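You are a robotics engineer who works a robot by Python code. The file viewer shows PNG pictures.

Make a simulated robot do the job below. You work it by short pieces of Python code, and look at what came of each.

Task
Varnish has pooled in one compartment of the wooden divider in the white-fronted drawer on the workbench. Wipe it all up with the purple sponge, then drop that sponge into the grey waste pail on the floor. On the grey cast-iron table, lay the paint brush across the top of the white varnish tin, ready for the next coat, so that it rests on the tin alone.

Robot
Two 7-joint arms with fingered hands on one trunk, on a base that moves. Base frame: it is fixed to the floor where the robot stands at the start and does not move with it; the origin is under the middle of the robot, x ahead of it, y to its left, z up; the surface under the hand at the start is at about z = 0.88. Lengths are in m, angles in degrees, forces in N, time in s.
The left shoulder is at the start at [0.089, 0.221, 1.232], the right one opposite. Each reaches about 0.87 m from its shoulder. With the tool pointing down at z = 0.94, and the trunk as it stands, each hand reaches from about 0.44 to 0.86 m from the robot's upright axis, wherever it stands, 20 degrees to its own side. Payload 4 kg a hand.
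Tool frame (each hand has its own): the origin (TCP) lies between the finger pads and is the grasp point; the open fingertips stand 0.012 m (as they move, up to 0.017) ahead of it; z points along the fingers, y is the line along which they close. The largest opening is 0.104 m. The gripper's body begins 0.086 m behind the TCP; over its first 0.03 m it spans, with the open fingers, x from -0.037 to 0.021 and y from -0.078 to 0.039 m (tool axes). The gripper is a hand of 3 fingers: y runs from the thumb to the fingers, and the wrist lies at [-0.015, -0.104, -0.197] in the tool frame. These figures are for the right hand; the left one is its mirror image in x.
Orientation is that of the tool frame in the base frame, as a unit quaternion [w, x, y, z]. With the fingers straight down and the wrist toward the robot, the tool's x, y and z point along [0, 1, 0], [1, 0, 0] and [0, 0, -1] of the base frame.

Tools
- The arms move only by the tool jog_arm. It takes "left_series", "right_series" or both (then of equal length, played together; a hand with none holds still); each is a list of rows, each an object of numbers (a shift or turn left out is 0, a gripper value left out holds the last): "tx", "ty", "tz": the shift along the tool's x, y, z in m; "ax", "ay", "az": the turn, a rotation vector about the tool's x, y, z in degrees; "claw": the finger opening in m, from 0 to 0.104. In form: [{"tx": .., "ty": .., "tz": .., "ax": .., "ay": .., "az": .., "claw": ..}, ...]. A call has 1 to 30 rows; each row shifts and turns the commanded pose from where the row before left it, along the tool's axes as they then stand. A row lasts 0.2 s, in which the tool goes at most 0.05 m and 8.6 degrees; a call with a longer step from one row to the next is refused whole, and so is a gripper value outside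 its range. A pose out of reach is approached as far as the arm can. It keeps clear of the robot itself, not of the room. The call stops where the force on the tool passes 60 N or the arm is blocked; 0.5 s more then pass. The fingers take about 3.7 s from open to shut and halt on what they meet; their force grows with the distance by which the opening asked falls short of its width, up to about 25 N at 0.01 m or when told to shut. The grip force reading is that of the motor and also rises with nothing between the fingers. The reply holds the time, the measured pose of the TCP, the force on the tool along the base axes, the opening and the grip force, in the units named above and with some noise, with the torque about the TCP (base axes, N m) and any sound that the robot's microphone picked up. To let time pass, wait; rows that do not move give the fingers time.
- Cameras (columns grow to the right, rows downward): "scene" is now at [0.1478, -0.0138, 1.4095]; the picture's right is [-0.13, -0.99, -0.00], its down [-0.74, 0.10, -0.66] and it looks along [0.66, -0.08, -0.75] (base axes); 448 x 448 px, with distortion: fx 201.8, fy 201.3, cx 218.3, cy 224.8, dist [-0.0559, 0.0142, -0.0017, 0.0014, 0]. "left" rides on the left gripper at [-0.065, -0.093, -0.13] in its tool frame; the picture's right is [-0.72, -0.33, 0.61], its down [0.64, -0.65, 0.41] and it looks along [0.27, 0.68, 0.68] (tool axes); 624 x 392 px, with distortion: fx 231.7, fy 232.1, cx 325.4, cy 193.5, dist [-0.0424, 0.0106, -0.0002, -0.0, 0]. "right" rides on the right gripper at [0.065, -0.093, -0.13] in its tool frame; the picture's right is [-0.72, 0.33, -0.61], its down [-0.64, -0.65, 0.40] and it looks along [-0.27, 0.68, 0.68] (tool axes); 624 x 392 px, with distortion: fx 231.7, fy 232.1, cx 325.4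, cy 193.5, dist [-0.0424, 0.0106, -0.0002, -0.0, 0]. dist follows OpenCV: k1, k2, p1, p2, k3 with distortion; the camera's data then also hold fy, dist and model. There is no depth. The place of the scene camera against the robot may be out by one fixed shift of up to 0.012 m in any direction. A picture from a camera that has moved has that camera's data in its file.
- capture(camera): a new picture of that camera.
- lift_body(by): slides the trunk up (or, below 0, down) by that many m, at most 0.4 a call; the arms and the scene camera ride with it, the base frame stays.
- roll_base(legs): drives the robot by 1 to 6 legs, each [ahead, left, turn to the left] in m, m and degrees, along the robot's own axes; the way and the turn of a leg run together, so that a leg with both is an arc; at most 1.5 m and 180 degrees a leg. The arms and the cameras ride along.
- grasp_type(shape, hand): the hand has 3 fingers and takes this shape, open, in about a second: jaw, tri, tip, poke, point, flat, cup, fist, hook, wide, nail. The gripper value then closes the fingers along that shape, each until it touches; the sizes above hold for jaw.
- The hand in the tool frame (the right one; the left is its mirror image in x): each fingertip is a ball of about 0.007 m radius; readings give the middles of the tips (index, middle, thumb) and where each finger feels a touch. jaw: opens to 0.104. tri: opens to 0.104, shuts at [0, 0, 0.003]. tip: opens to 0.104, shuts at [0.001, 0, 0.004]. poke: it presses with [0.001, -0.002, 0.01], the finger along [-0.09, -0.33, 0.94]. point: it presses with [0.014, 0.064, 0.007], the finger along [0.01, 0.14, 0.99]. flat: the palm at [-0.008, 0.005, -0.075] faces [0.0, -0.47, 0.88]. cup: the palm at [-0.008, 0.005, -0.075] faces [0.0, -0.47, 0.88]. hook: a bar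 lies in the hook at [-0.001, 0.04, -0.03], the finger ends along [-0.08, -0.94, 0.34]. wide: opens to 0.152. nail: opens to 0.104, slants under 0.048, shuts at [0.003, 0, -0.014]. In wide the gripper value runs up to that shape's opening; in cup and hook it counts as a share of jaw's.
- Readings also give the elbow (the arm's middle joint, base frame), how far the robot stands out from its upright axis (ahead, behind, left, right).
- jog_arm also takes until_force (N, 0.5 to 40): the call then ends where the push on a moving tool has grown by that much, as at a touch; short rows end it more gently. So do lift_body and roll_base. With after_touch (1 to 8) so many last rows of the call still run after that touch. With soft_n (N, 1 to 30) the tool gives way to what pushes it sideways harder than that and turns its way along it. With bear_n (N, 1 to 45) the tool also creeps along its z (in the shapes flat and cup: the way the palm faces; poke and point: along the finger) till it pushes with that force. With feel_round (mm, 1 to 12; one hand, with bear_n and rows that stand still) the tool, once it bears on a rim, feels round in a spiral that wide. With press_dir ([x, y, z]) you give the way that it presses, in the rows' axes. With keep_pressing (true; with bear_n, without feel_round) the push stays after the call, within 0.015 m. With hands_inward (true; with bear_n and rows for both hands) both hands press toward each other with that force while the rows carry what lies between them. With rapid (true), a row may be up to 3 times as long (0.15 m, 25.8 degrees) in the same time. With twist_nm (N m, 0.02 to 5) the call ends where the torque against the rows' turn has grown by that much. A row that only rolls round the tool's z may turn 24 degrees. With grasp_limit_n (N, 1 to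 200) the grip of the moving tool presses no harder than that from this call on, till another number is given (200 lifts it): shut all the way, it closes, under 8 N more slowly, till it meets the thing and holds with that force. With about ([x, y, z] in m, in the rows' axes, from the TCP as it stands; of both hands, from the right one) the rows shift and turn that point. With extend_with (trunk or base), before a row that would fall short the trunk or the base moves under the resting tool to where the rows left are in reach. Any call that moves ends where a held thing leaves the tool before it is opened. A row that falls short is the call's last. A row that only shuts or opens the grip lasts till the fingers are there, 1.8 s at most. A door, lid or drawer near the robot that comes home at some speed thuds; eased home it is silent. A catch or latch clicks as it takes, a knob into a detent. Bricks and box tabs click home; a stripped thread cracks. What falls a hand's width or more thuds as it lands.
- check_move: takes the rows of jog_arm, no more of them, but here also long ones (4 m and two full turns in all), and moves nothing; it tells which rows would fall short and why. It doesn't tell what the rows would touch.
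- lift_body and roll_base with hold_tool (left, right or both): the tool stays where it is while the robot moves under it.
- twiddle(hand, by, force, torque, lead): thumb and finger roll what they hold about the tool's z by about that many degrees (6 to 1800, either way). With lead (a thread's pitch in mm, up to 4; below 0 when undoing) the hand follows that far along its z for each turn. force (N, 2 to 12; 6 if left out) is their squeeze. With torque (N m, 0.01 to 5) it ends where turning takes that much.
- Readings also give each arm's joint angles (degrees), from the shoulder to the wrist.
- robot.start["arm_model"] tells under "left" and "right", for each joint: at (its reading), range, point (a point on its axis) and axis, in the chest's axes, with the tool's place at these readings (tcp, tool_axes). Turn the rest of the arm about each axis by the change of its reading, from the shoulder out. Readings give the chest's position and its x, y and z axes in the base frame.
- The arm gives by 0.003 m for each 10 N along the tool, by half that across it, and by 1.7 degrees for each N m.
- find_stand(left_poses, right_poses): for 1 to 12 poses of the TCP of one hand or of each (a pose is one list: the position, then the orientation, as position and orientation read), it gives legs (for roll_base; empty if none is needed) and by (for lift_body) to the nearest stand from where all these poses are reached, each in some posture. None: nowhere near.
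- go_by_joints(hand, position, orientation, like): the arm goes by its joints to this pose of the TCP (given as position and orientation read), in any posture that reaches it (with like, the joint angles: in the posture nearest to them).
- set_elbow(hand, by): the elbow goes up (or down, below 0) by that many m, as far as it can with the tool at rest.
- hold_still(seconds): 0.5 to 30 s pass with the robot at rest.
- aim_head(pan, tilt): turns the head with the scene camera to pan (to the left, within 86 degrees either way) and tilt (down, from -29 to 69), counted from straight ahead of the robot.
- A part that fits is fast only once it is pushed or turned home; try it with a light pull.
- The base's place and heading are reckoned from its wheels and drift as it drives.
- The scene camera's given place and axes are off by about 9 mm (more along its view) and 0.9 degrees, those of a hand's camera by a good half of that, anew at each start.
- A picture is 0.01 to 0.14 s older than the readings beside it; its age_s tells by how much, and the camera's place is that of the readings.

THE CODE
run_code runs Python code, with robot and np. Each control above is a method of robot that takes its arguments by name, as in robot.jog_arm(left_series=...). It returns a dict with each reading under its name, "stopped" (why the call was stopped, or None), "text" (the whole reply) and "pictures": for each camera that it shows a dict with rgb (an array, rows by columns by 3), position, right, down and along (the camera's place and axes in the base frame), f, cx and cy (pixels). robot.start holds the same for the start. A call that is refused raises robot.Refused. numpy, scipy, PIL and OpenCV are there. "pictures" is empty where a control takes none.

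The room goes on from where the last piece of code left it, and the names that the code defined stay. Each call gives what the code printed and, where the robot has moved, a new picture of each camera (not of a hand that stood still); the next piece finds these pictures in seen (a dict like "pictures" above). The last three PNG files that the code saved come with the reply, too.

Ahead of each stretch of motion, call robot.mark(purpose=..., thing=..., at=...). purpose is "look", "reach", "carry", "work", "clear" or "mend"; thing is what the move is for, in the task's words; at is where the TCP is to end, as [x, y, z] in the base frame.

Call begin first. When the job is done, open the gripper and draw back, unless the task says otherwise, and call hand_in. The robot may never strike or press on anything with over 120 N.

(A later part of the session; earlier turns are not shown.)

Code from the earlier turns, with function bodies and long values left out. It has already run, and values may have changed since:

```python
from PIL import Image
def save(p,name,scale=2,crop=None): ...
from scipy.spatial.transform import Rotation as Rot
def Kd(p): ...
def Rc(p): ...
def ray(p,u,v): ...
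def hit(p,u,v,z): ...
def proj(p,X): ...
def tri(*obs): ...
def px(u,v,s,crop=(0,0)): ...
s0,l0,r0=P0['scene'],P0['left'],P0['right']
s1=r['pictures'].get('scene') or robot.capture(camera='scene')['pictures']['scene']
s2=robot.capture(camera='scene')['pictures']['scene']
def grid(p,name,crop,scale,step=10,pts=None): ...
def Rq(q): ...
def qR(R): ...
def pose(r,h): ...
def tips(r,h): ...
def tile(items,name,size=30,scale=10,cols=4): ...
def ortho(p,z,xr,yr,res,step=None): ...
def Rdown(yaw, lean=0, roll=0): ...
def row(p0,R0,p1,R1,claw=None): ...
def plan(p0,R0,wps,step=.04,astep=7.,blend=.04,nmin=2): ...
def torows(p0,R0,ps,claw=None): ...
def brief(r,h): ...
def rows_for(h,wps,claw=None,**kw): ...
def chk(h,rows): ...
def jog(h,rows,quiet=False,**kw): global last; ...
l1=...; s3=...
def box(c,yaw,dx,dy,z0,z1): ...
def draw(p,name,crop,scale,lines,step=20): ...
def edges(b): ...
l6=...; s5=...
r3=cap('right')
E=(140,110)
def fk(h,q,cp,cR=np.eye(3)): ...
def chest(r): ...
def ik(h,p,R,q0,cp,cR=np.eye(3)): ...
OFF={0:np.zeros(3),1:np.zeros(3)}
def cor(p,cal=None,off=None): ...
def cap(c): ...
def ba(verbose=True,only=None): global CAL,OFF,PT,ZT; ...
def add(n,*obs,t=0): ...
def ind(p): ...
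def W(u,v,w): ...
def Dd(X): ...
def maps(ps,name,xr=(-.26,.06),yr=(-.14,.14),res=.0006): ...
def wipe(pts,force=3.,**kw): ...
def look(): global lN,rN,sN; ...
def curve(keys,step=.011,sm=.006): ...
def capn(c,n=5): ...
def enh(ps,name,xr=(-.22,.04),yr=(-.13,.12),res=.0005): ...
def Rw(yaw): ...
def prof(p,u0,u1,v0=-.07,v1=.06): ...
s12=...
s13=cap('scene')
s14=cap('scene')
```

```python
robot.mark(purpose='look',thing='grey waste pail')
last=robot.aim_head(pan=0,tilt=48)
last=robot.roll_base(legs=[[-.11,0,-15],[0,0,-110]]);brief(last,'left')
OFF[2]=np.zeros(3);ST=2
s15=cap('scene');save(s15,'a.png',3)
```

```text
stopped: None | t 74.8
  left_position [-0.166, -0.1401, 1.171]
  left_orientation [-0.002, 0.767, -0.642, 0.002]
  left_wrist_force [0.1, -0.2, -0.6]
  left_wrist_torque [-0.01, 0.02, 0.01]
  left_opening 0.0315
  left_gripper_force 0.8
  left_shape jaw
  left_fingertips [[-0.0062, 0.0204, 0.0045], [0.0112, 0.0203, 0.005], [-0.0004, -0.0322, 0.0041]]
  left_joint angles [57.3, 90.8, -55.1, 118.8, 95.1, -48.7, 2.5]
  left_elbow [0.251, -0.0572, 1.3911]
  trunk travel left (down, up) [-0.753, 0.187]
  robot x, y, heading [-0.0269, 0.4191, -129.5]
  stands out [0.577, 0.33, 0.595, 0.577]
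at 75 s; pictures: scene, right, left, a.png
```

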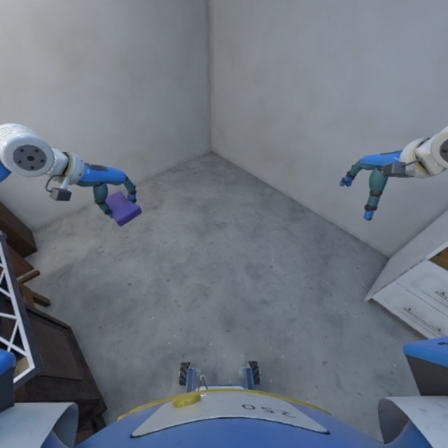

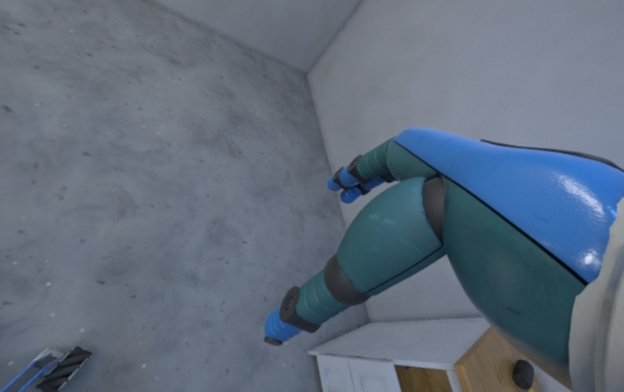

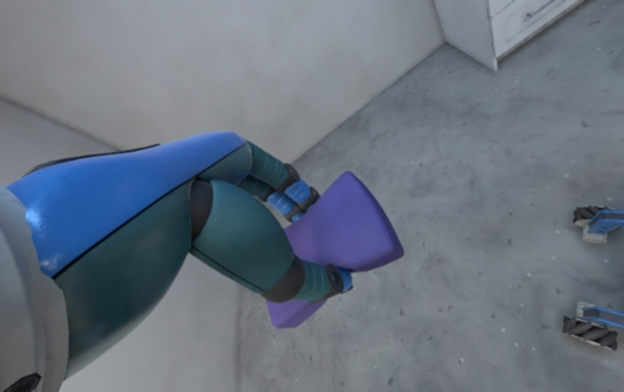

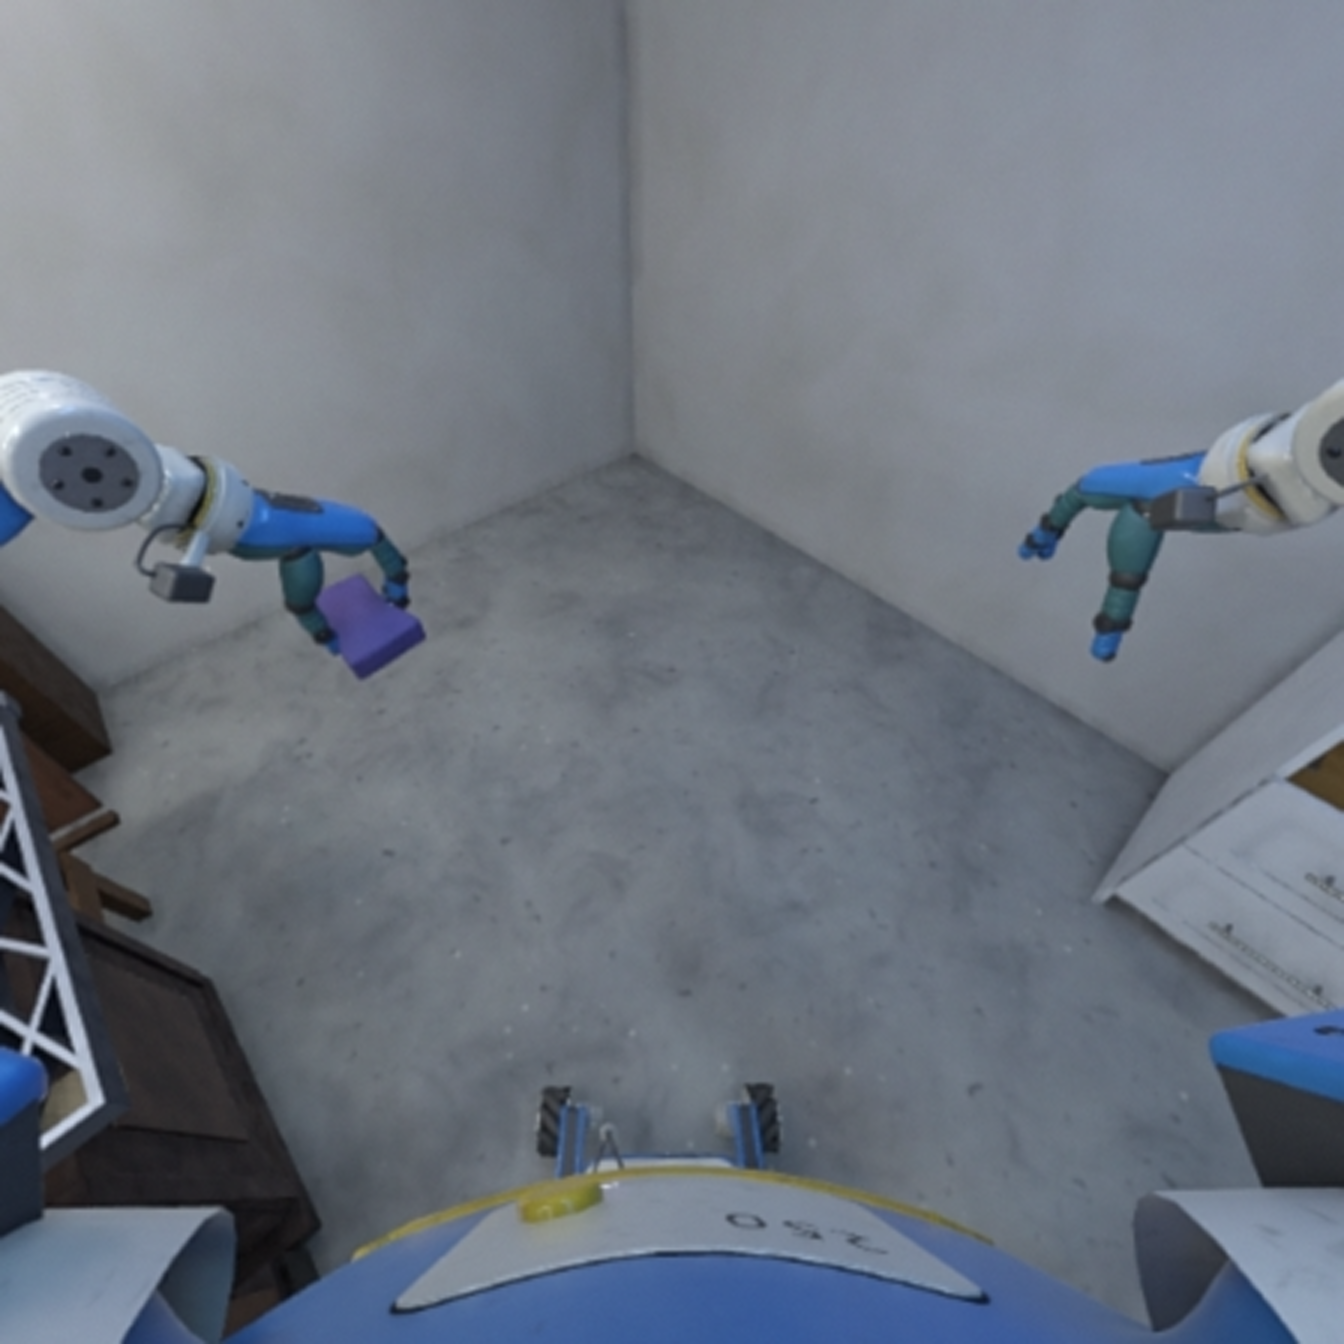

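```python
last=robot.roll_base(legs=[[0,0,-143]]);brief(last,'left')
OFF[3]=np.zeros(3);ST=3
s16=cap('scene');save(s16,'a.png',3)
```

```text
stopped: None | t 80.9
  left_position [-0.2537, 0.9516, 1.1692]
  left_orientation [-0.001, 0.366, 0.931, -0.002]
  left_wrist_force [0.4, -0.2, 0.2]
  left_wrist_torque [-0.02, 0.0, -0.01]
  left_opening 0.0315
  left_gripper_force 0.1
  left_shape jaw
  left_fingertips [[-0.0062, 0.0204, 0.0045], [0.0112, 0.0203, 0.005], [-0.0004, -0.0322, 0.0041]]
  left_joint angles [57.3, 90.8, -55.1, 118.8, 95.1, -48.7, 2.5]
  left_elbow [-0.5391, 0.6362, 1.3903]
  trunk travel left (down, up) [-0.753, 0.187]
  robot x, y, heading [-0.0269, 0.419, 87.4]
  stands out [0.577, 0.325, 0.595, 0.577]
at 81 s; pictures: scene, right, left, a.png
```

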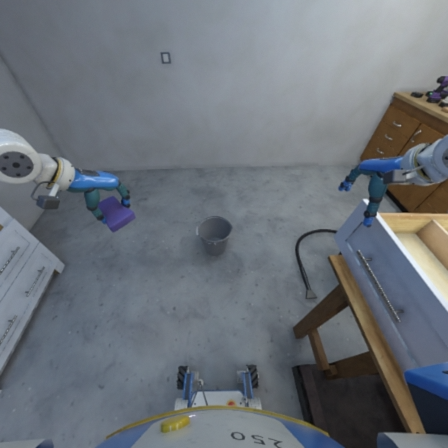

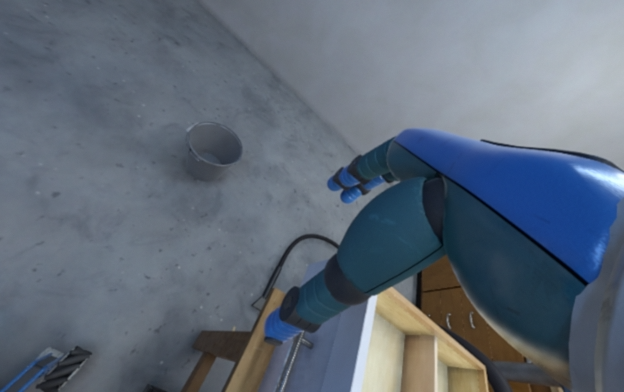

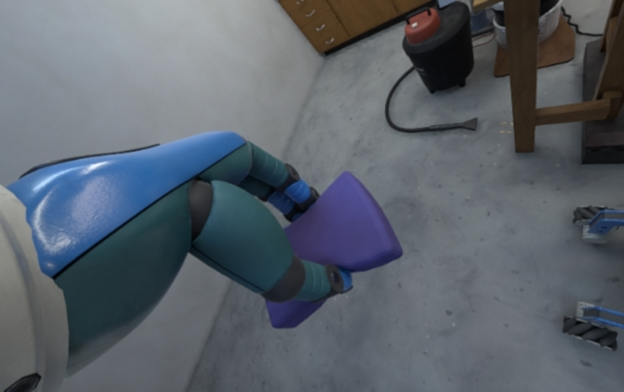

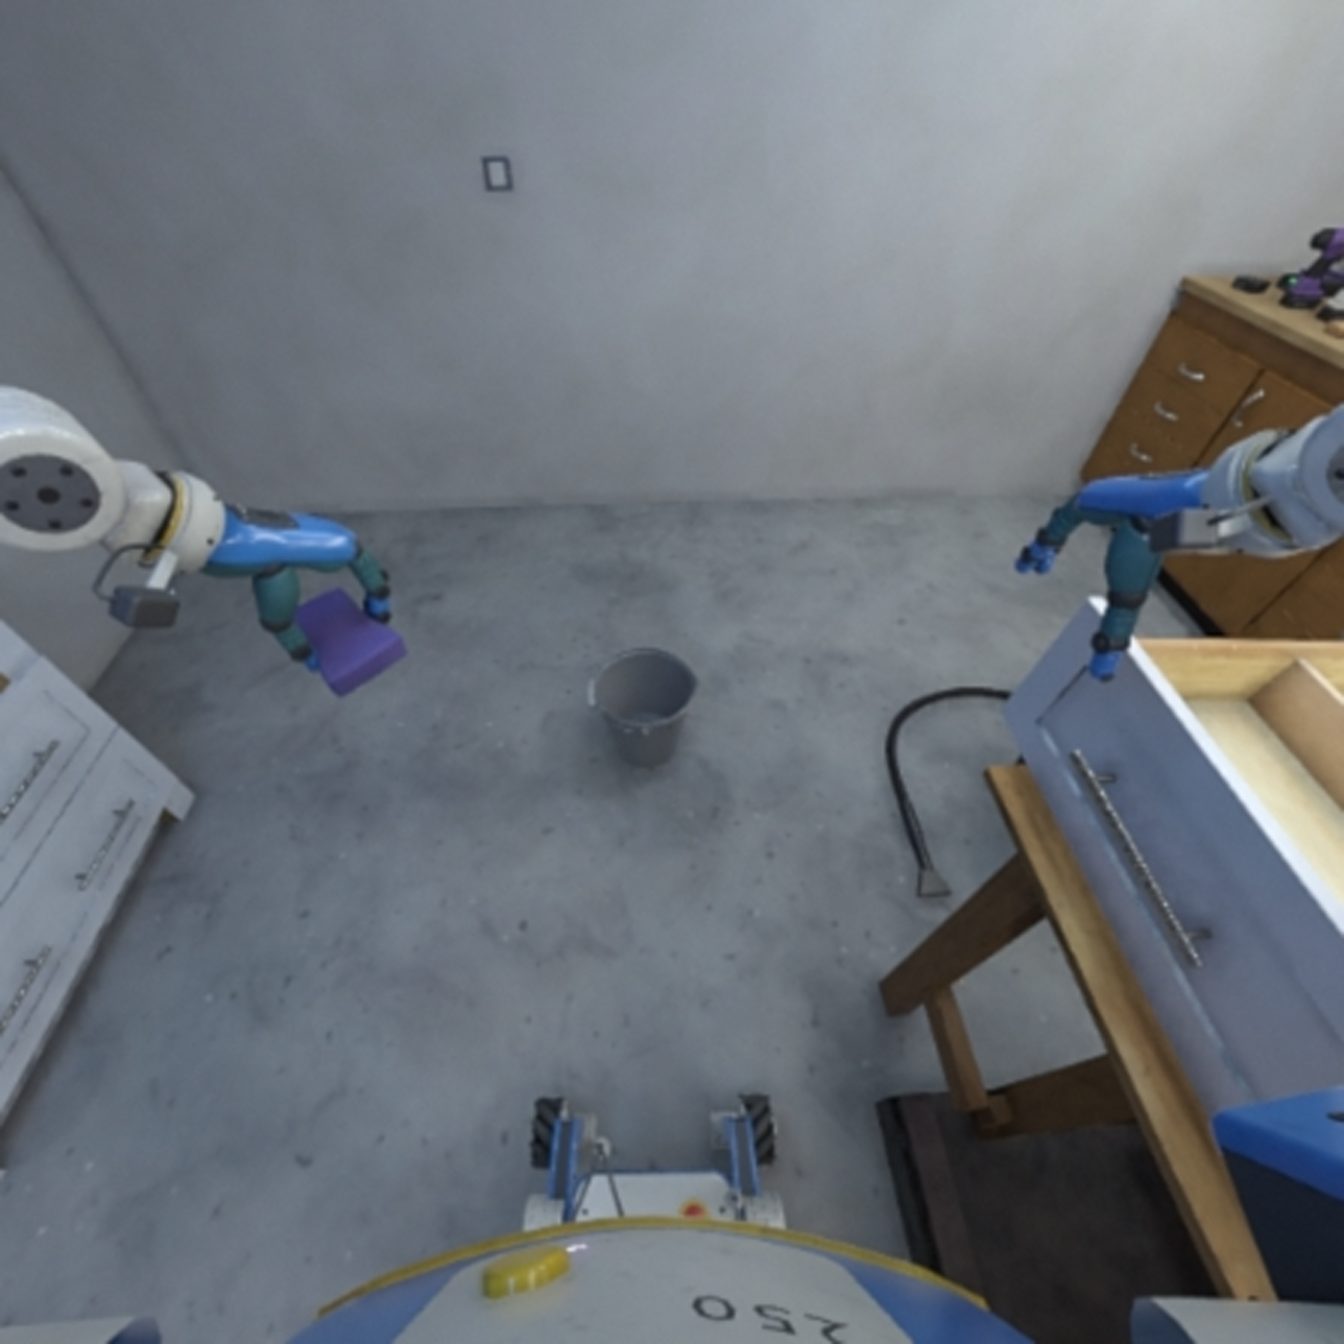

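```python
r11=cap('right');c16=cor(s16);cr11=cor(r11)
x=tri((c16,*px(646,686,3)),(cr11,215,142));print(x)
print('bottom front',hit(c16,*px(647,768,3),0))
z=x[0][2]
for u in[(594,688),(697,684),(646,648),(646,727)]: print(hit(c16,*px(*u,3),z))
print('drawer corner',hit(c16,*px(1090,598,3),1.079),'bench corner',hit(c16,*px(986,768,3),.87),'leg',hit(c16,*px(880,985,3),0),'hose',hit(c16,*px(888,750,3),0),hit(c16,*px(918,895,3),0))
Image.fromarray(np.hstack([ortho(c,z,(-.25,.3),(1.35,1.95),.001,.1) for c in (c16,cr11)])).save('a.png')
print(last['right_position'],last['right_elbow'])
```

```text
(array([-0.0008,  1.6711,  0.2398]), [0.0008, 0.0008])
bottom front [-0.006   1.5541  0.    ]
[-0.1451  1.671   0.2398]
[0.1417 1.6695 0.2398]
[0.006  1.8165 0.2398]
[-0.0071  1.529   0.2398]
drawer corner [0.4871 1.0651 1.079 ] bench corner [0.4138 0.9756 0.87  ] leg [0.511 0.92  0.   ] hose [0.7292 1.5745 0.    ] [0.6716 1.1265 0.    ]
[0.3159, 0.8996, 1.2203] [0.4784, 0.5932, 1.2118]
at 81 s; pictures: a.png
```

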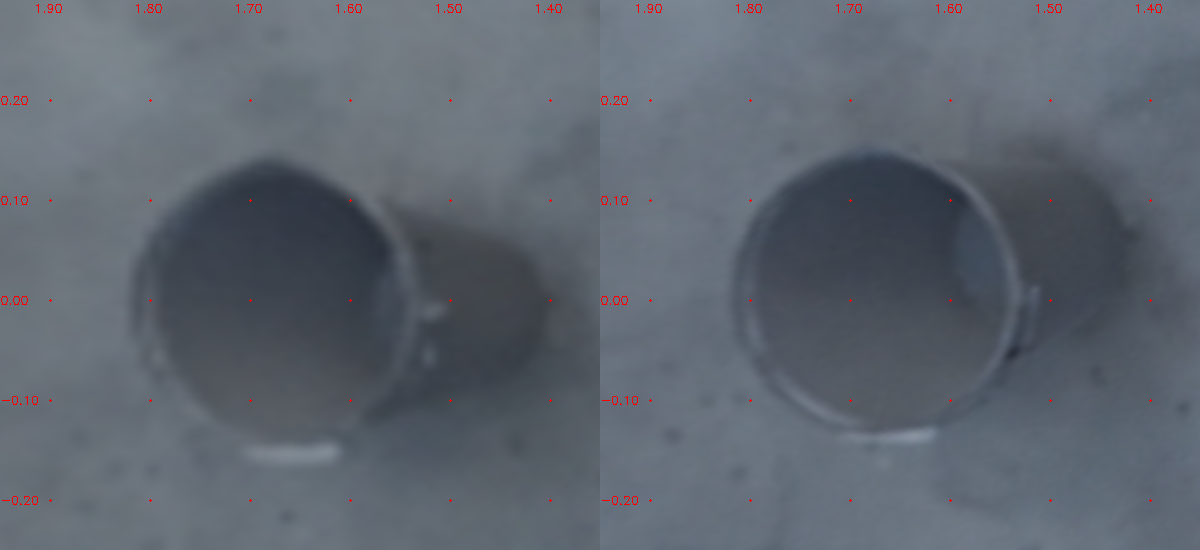

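```python
robot.mark(purpose='carry',thing='purple sponge',at=[0.,1.66,.31])
last=robot.roll_base(legs=[[.71,0,0]]);brief(last,'left');print(last['right_elbow'],last['right_position'])
OFF[4]=np.zeros(3);ST=4
s17=cap('scene');l14=cap('left');r12=cap('right')
th=np.linspace(0,2*np.pi,25)
def circ(c,r): return np.c_[c[0]+r*np.cos(th),c[1]+r*np.sin(th),np.full(25,c[2])]
for p,n in((s17,'a.png'),(l14,'b.png'),(r12,'c.png')):
    draw(cor(p),n,(0,0,p['rgb'].shape[1],p['rgb'].shape[0]),2,[circ([0,1.665,.245],.135)],50)
```

```text
stopped: None | t 85.0
  left_position [-0.247, 1.6727, 1.1706]
  left_orientation [-0.001, 0.357, 0.934, -0.002]
  left_wrist_force [0.0, -0.6, 0.8]
  left_wrist_torque [0.01, 0.02, -0.01]
  left_opening 0.0315
  left_gripper_force 0.5
  left_shape jaw
  left_fingertips [[-0.0062, 0.0204, 0.0045], [0.0112, 0.0203, 0.005], [-0.0004, -0.0322, 0.0041]]
  left_joint angles [57.2, 90.9, -55.0, 118.9, 95.1, -48.6, 2.6]
  left_elbow [-0.5257, 1.351, 1.3923]
  trunk travel left (down, up) [-0.753, 0.187]
  robot x, y, heading [-0.0088, 1.1497, 88.7]
  stands out [0.576, 0.326, 0.596, 0.576]
[0.4926, 1.3324, 1.2138] [0.3262, 1.634, 1.2182]
at 85 s; pictures: scene, right, left, a.png, b.png, c.png
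```

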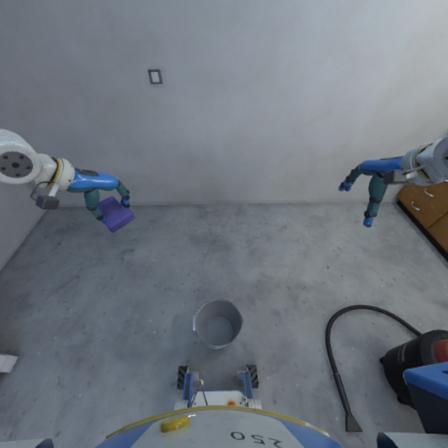

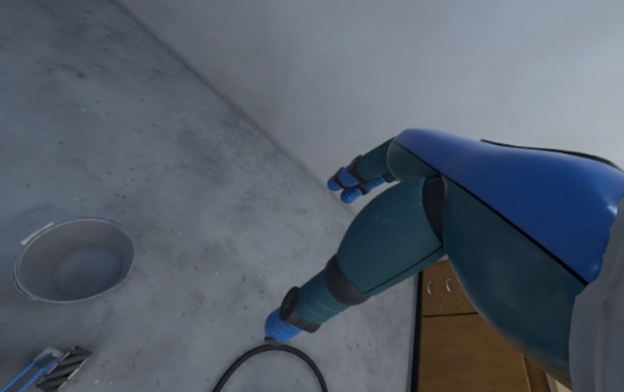

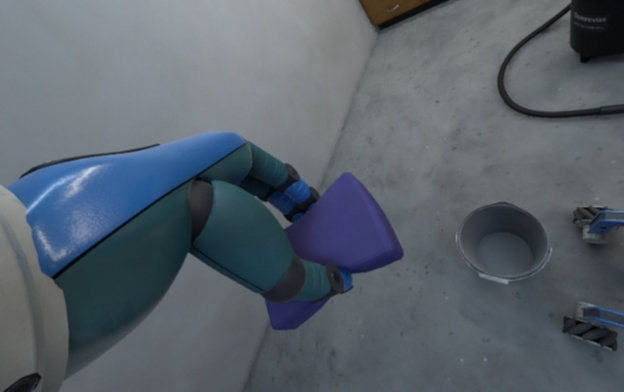

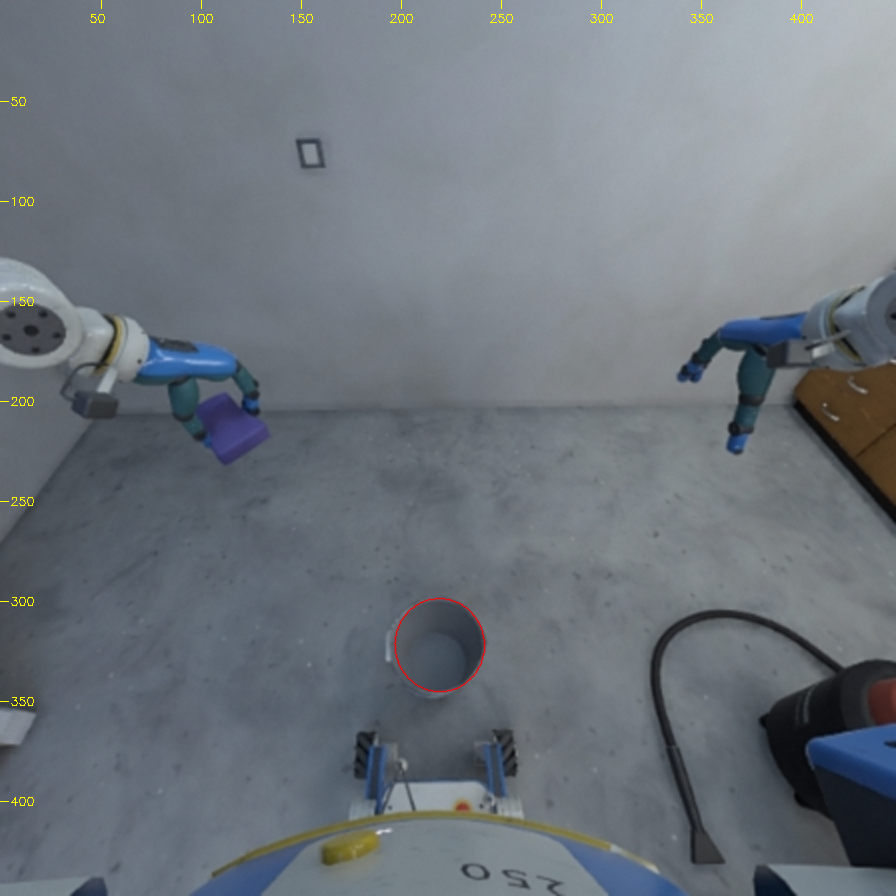

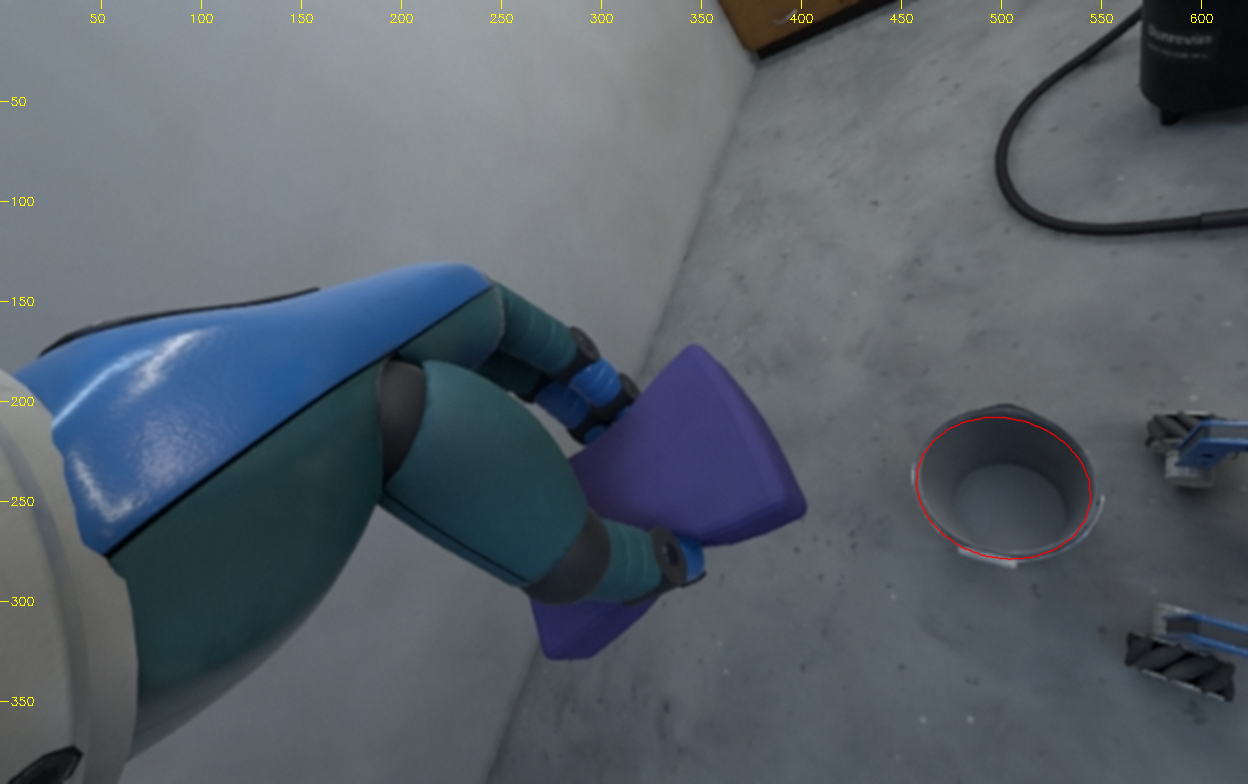

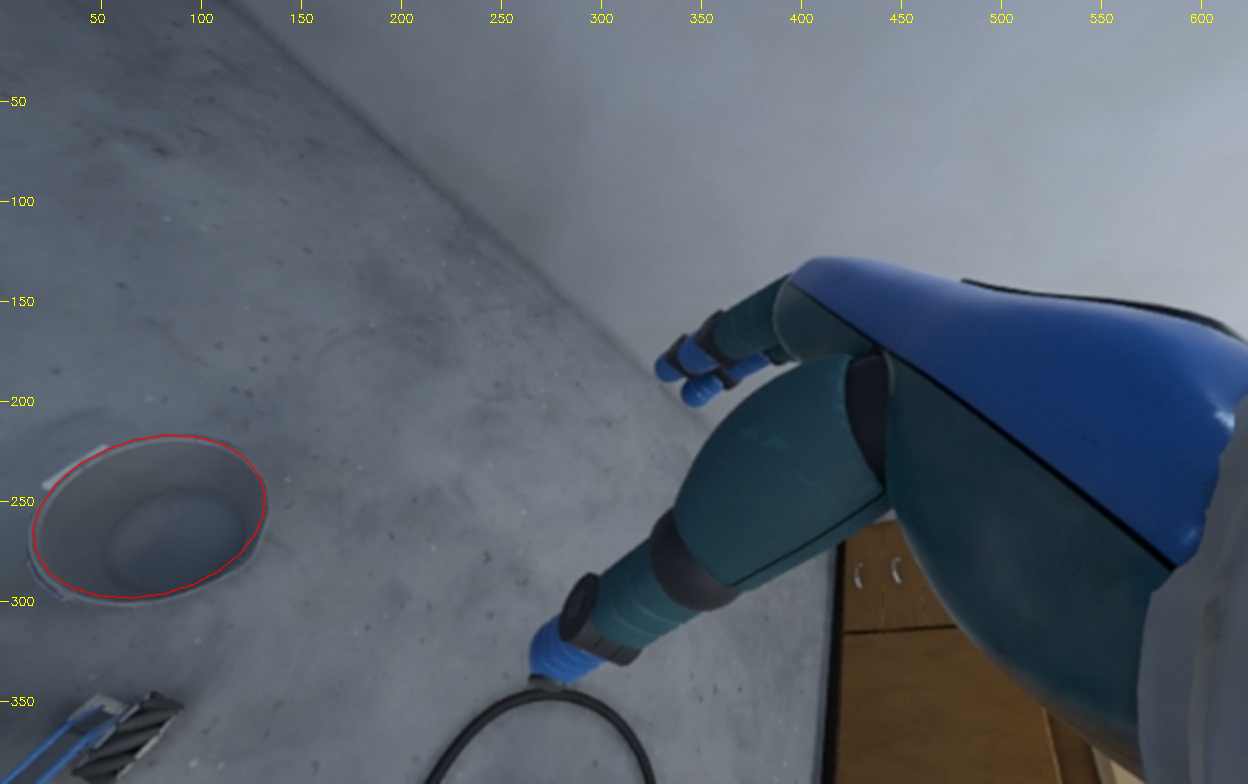

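```python
goal=np.array([.003,1.662,.305])
robot.mark(purpose='carry',thing='purple sponge',at=list(goal))
last=robot.lift_body(by=-.4);print(last['stopped'],last['left_position'],last['stands out'])
if last['stopped'] is None:
    p,R=pose(last,'left')
    rows=rows_for('left',[(goal+[-.02,0,.12],R),(goal,R)],step=.042,blend=.1)
    t=chk('left',rows);print(len(rows),t)
    if t.startswith('every'): jog('left',rows)
```

```text
None [-0.2471, 1.6748, 0.7703] [0.576, 0.326, 0.596, 0.576]
15 every row is in reach
left fingertips at the last pose, as now bent (base frame): [[0.023, 1.675, 0.301], [0.01, 1.686, 0.3], [-0.017, 1.64, 0.301]]
stopped: None | t 94.4
  left_position [0.0048, 1.6608, 0.3039]
  left_orientation [-0.001, 0.357, 0.934, -0.002]
  left_wrist_force [0.3, -0.5, 0.6]
  left_wrist_torque [0.01, 0.02, -0.02]
  left_opening 0.0315
  left_gripper_force 0.0
  left_shape jaw
  left_fingertips [[-0.0062, 0.0204, 0.0045], [0.0112, 0.0203, 0.005], [-0.0004, -0.0322, 0.0041]]
  left_joint angles [35.7, 18.5, -75.4, 59.1, 24.9, -23.2, 32.2]
  left_elbow [-0.2799, 1.4322, 0.695]
  left joints allow a turn about the tool's z of [10.0, -70.0]
  trunk travel left (down, up) [-0.353, 0.587]
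  robot x, y, heading [-0.0088, 1.1494, 88.7]
  stands out [0.57, 0.327, 0.349, 0.577]
at 94 s; pictures: scene, right, left
```

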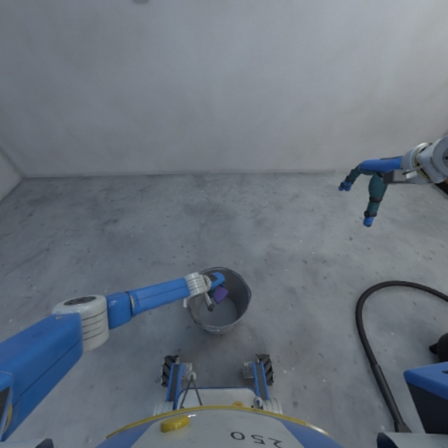

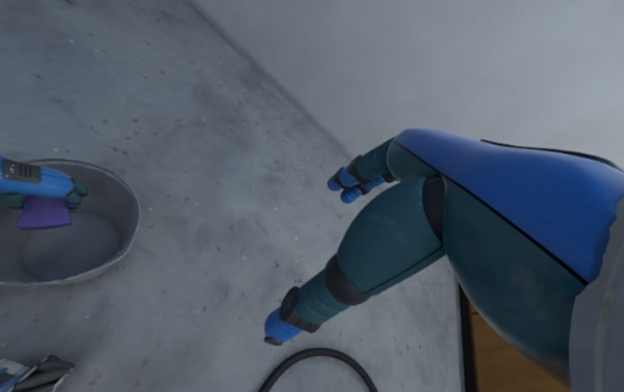

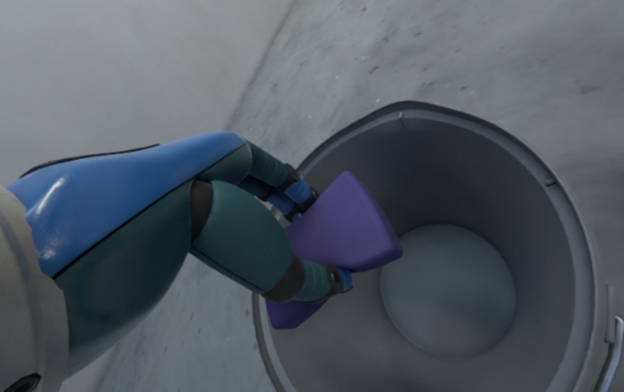

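```python
robot.mark(purpose='clear',thing='purple sponge',at=list(goal))
jog('left',[{'claw':.095},{}])
l15=cap('left');save(l15,'a.png',2)
```

```text
stopped: None | t 95.6
  left_position [0.0047, 1.6606, 0.3042]
  left_orientation [-0.001, 0.357, 0.934, -0.003]
  left_wrist_force [-0.3, 0.6, -0.4]
  left_mean force [0.04, 0.14, 0.06]
  left_wrist_torque [0.01, -0.01, -0.03]
  left_opening 0.0918
  left_gripper_force 0.1
  left_shape jaw
  left_fingertips [[-0.005, 0.0534, 0.0042], [0.0112, 0.0555, 0.0027], [-0.0001, -0.0563, 0.0024]]
  left_joint angles [35.7, 18.5, -75.4, 59.2, 24.8, -23.4, 32.3]
  left_elbow [-0.2799, 1.4322, 0.695]
  left joints allow a turn about the tool's z of [10.0, -70.0]
  trunk travel left (down, up) [-0.353, 0.587]
  robot x, y, heading [-0.0088, 1.1494, 88.7]
  stands out [0.583, 0.327, 0.349, 0.577]
at 96 s; pictures: scene, left, a.png
```

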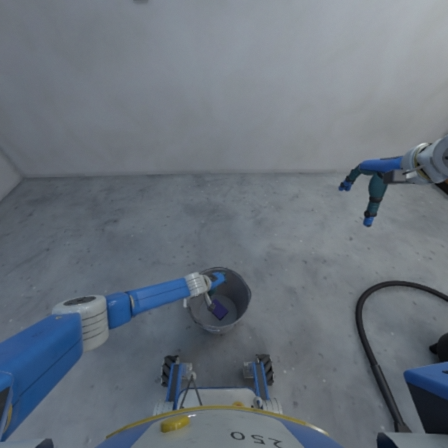

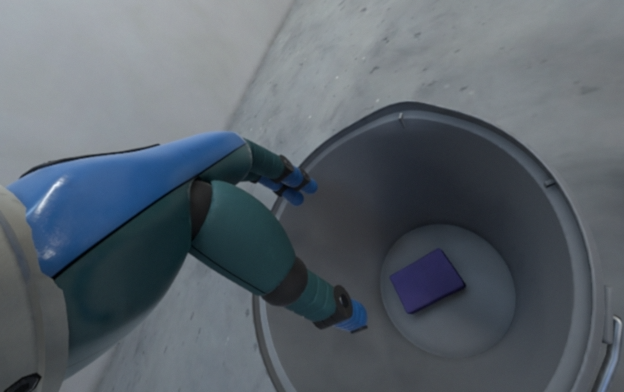

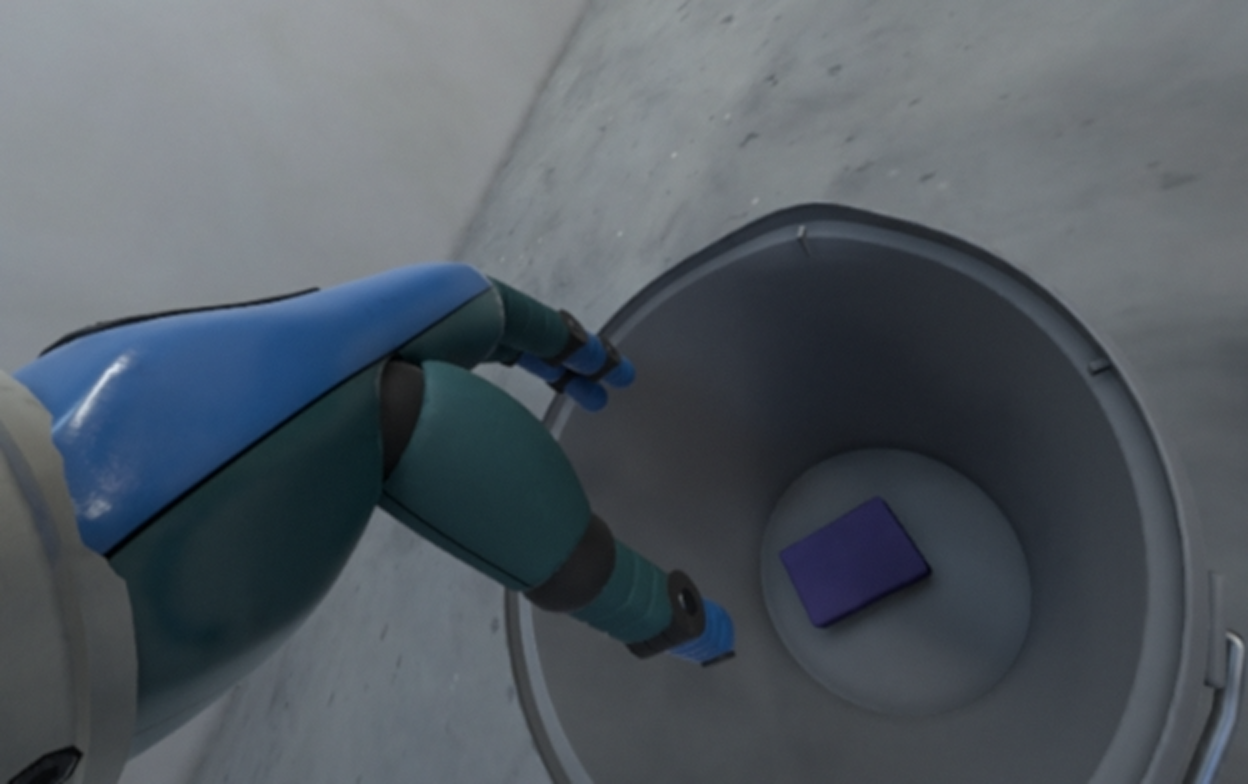

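```python
grid(r3,'a.png',(145,235,345,392),6)
grid(s3,'b.png',(255,170,405,240),8)
Image.fromarray(np.vstack([np.hstack([ortho(cor(p),.892,(.42,.58),(-.50,-.20),.0005,.02) for p in pp]) for pp in((r0,r3),(l1,s0),(s2,l6))])).save('c.png')
```

```text
at 96 s; pictures: a.png, b.png, c.png
```

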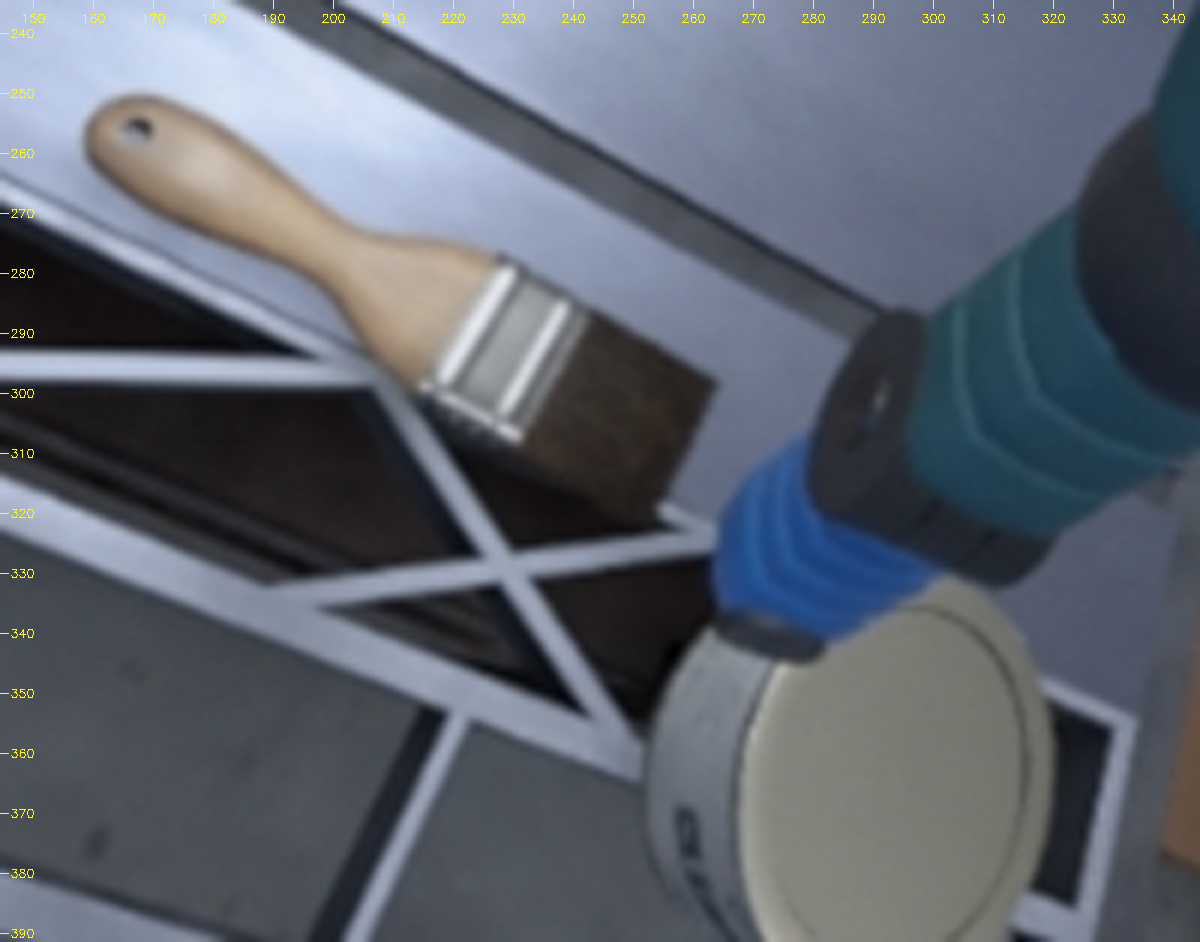

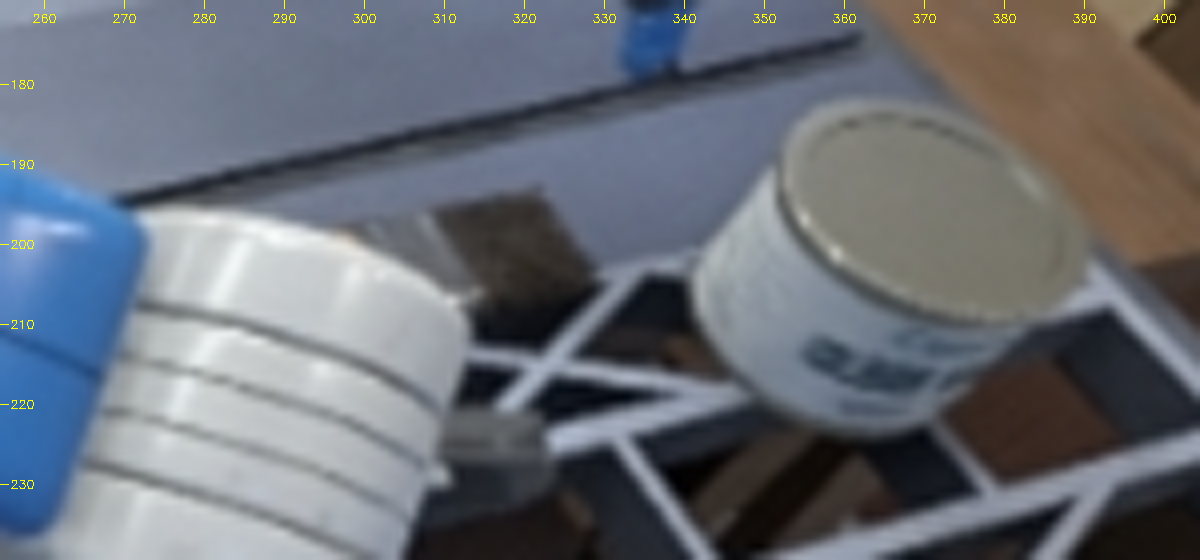

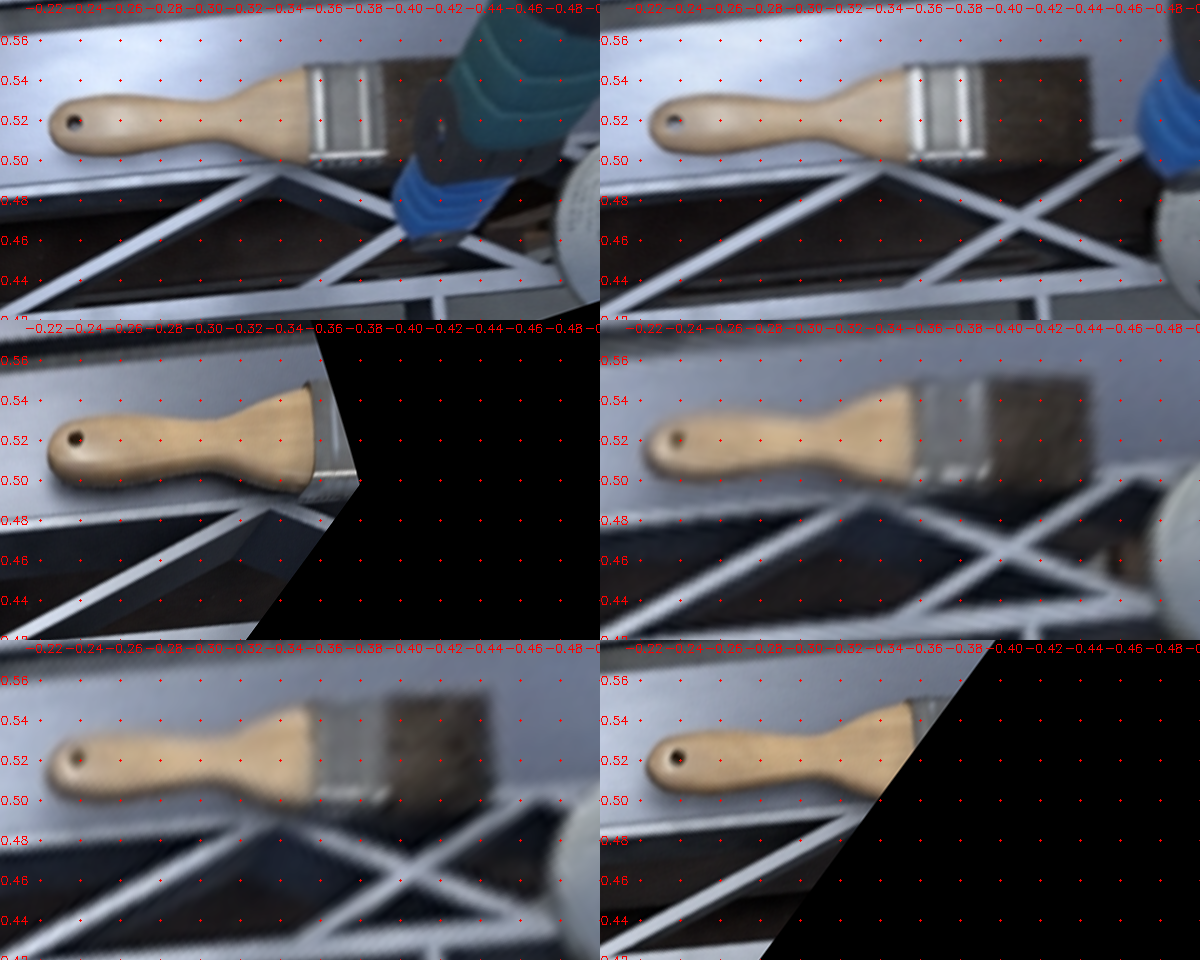

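```python
p,R=pose(last,'left')
goal=np.array([-.24,1.65,.78])
rows=rows_for('left',[(p+[-.02,0,.12],R),(goal,R)],step=.045,blend=.1)
t=chk('left',rows);print(len(rows),t)
def legs_to(pts):
    x,y,h=last['robot x, y, heading'];out=[]
    for X,Y,H in pts:
        d=Rot.from_euler('z',-h,degrees=True).apply([X-x,Y-y,0])[:2];a=np.radians(H-h)
        V=np.eye(2) if abs(a)<1e-6 else np.array([[np.sin(a),-(1-np.cos(a))],[1-np.cos(a),np.sin(a)]])/a
        out.append([*map(float,np.linalg.solve(V,d)),float(H-h)]);x,y,h=X,Y,H
    return out
if t.startswith('every'):
    robot.mark(purpose='clear',thing='grey waste pail',at=list(goal+[0,0,.4]))
    jog('left',rows,quiet=True);print(last['stopped'])
    last=robot.lift_body(by=.4);print(last['stopped'],last['left_position'],last['right_position'])
    s18=cap('scene');grid(s18,'b.png',(160,270,280,400),6)
    if last['stopped'] is None and last['left_position'][2]>1.15:
        L=legs_to([(-.08,.82,64),(-.12,.51,38),(-.125,.2,12),(-.09,-.12,-14)]);print(L)
        robot.mark(purpose='reach',thing='paint brush',at=[.523,-.366,.894])
        last=robot.roll_base(legs=L);brief(last,'right')
        OFF={0:OFF[0],1:OFF[1],5:np.zeros(3)};ST=5
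        s19=cap('scene');r13=cap('right');l16=cap('left');st5=last
        save(s19,'a.png',3);save(r13,'c.png',2)
```

```text
14 every row is in reach
left fingertips at the last pose, as now bent (base frame): [[-0.201, 1.688, 0.776], [-0.213, 1.7, 0.777], [-0.279, 1.61, 0.778]]
None
None [-0.2415, 1.6543, 1.1771] [0.3254, 1.6346, 1.2185]
[[-0.33952172871183295, -0.008612729573833104, -24.700000000000003], [-0.2683849014548309, -0.16541913962511143, -26.0], [-0.136713191452395, -0.2812492535482423, -26.0], [0.04092971586438616, -0.3220969335111302, -26.0]]
stopped: None | t 113.0
  right_position [0.2694, -0.5845, 1.2174]
  right_orientation [-0.003, 0.803, 0.596, 0.0]
  right_wrist_force [-0.5, 0.3, 0.2]
  right_wrist_torque [-0.01, 0.0, -0.04]
  right_opening 0.1039
  right_gripper_force 0.2
  right_shape jaw
  right_fingertips [[0.006, 0.0583, 0.0038], [-0.0109, 0.0588, 0.004], [0.0003, -0.0584, 0.0018]]
  right_joint angles [22.9, 60.1, 7.4, 127.4, 58.8, -101.6, 34.5]
  right_elbow [-0.0674, -0.6638, 1.2121]
  trunk travel left (down, up) [-0.754, 0.186]
  robot x, y, heading [-0.1086, -0.1316, -17.2]
  stands out [0.57, 0.336, 0.598, 0.578]
at 113 s; pictures: scene, right, left, b.png, a.png, c.png
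```

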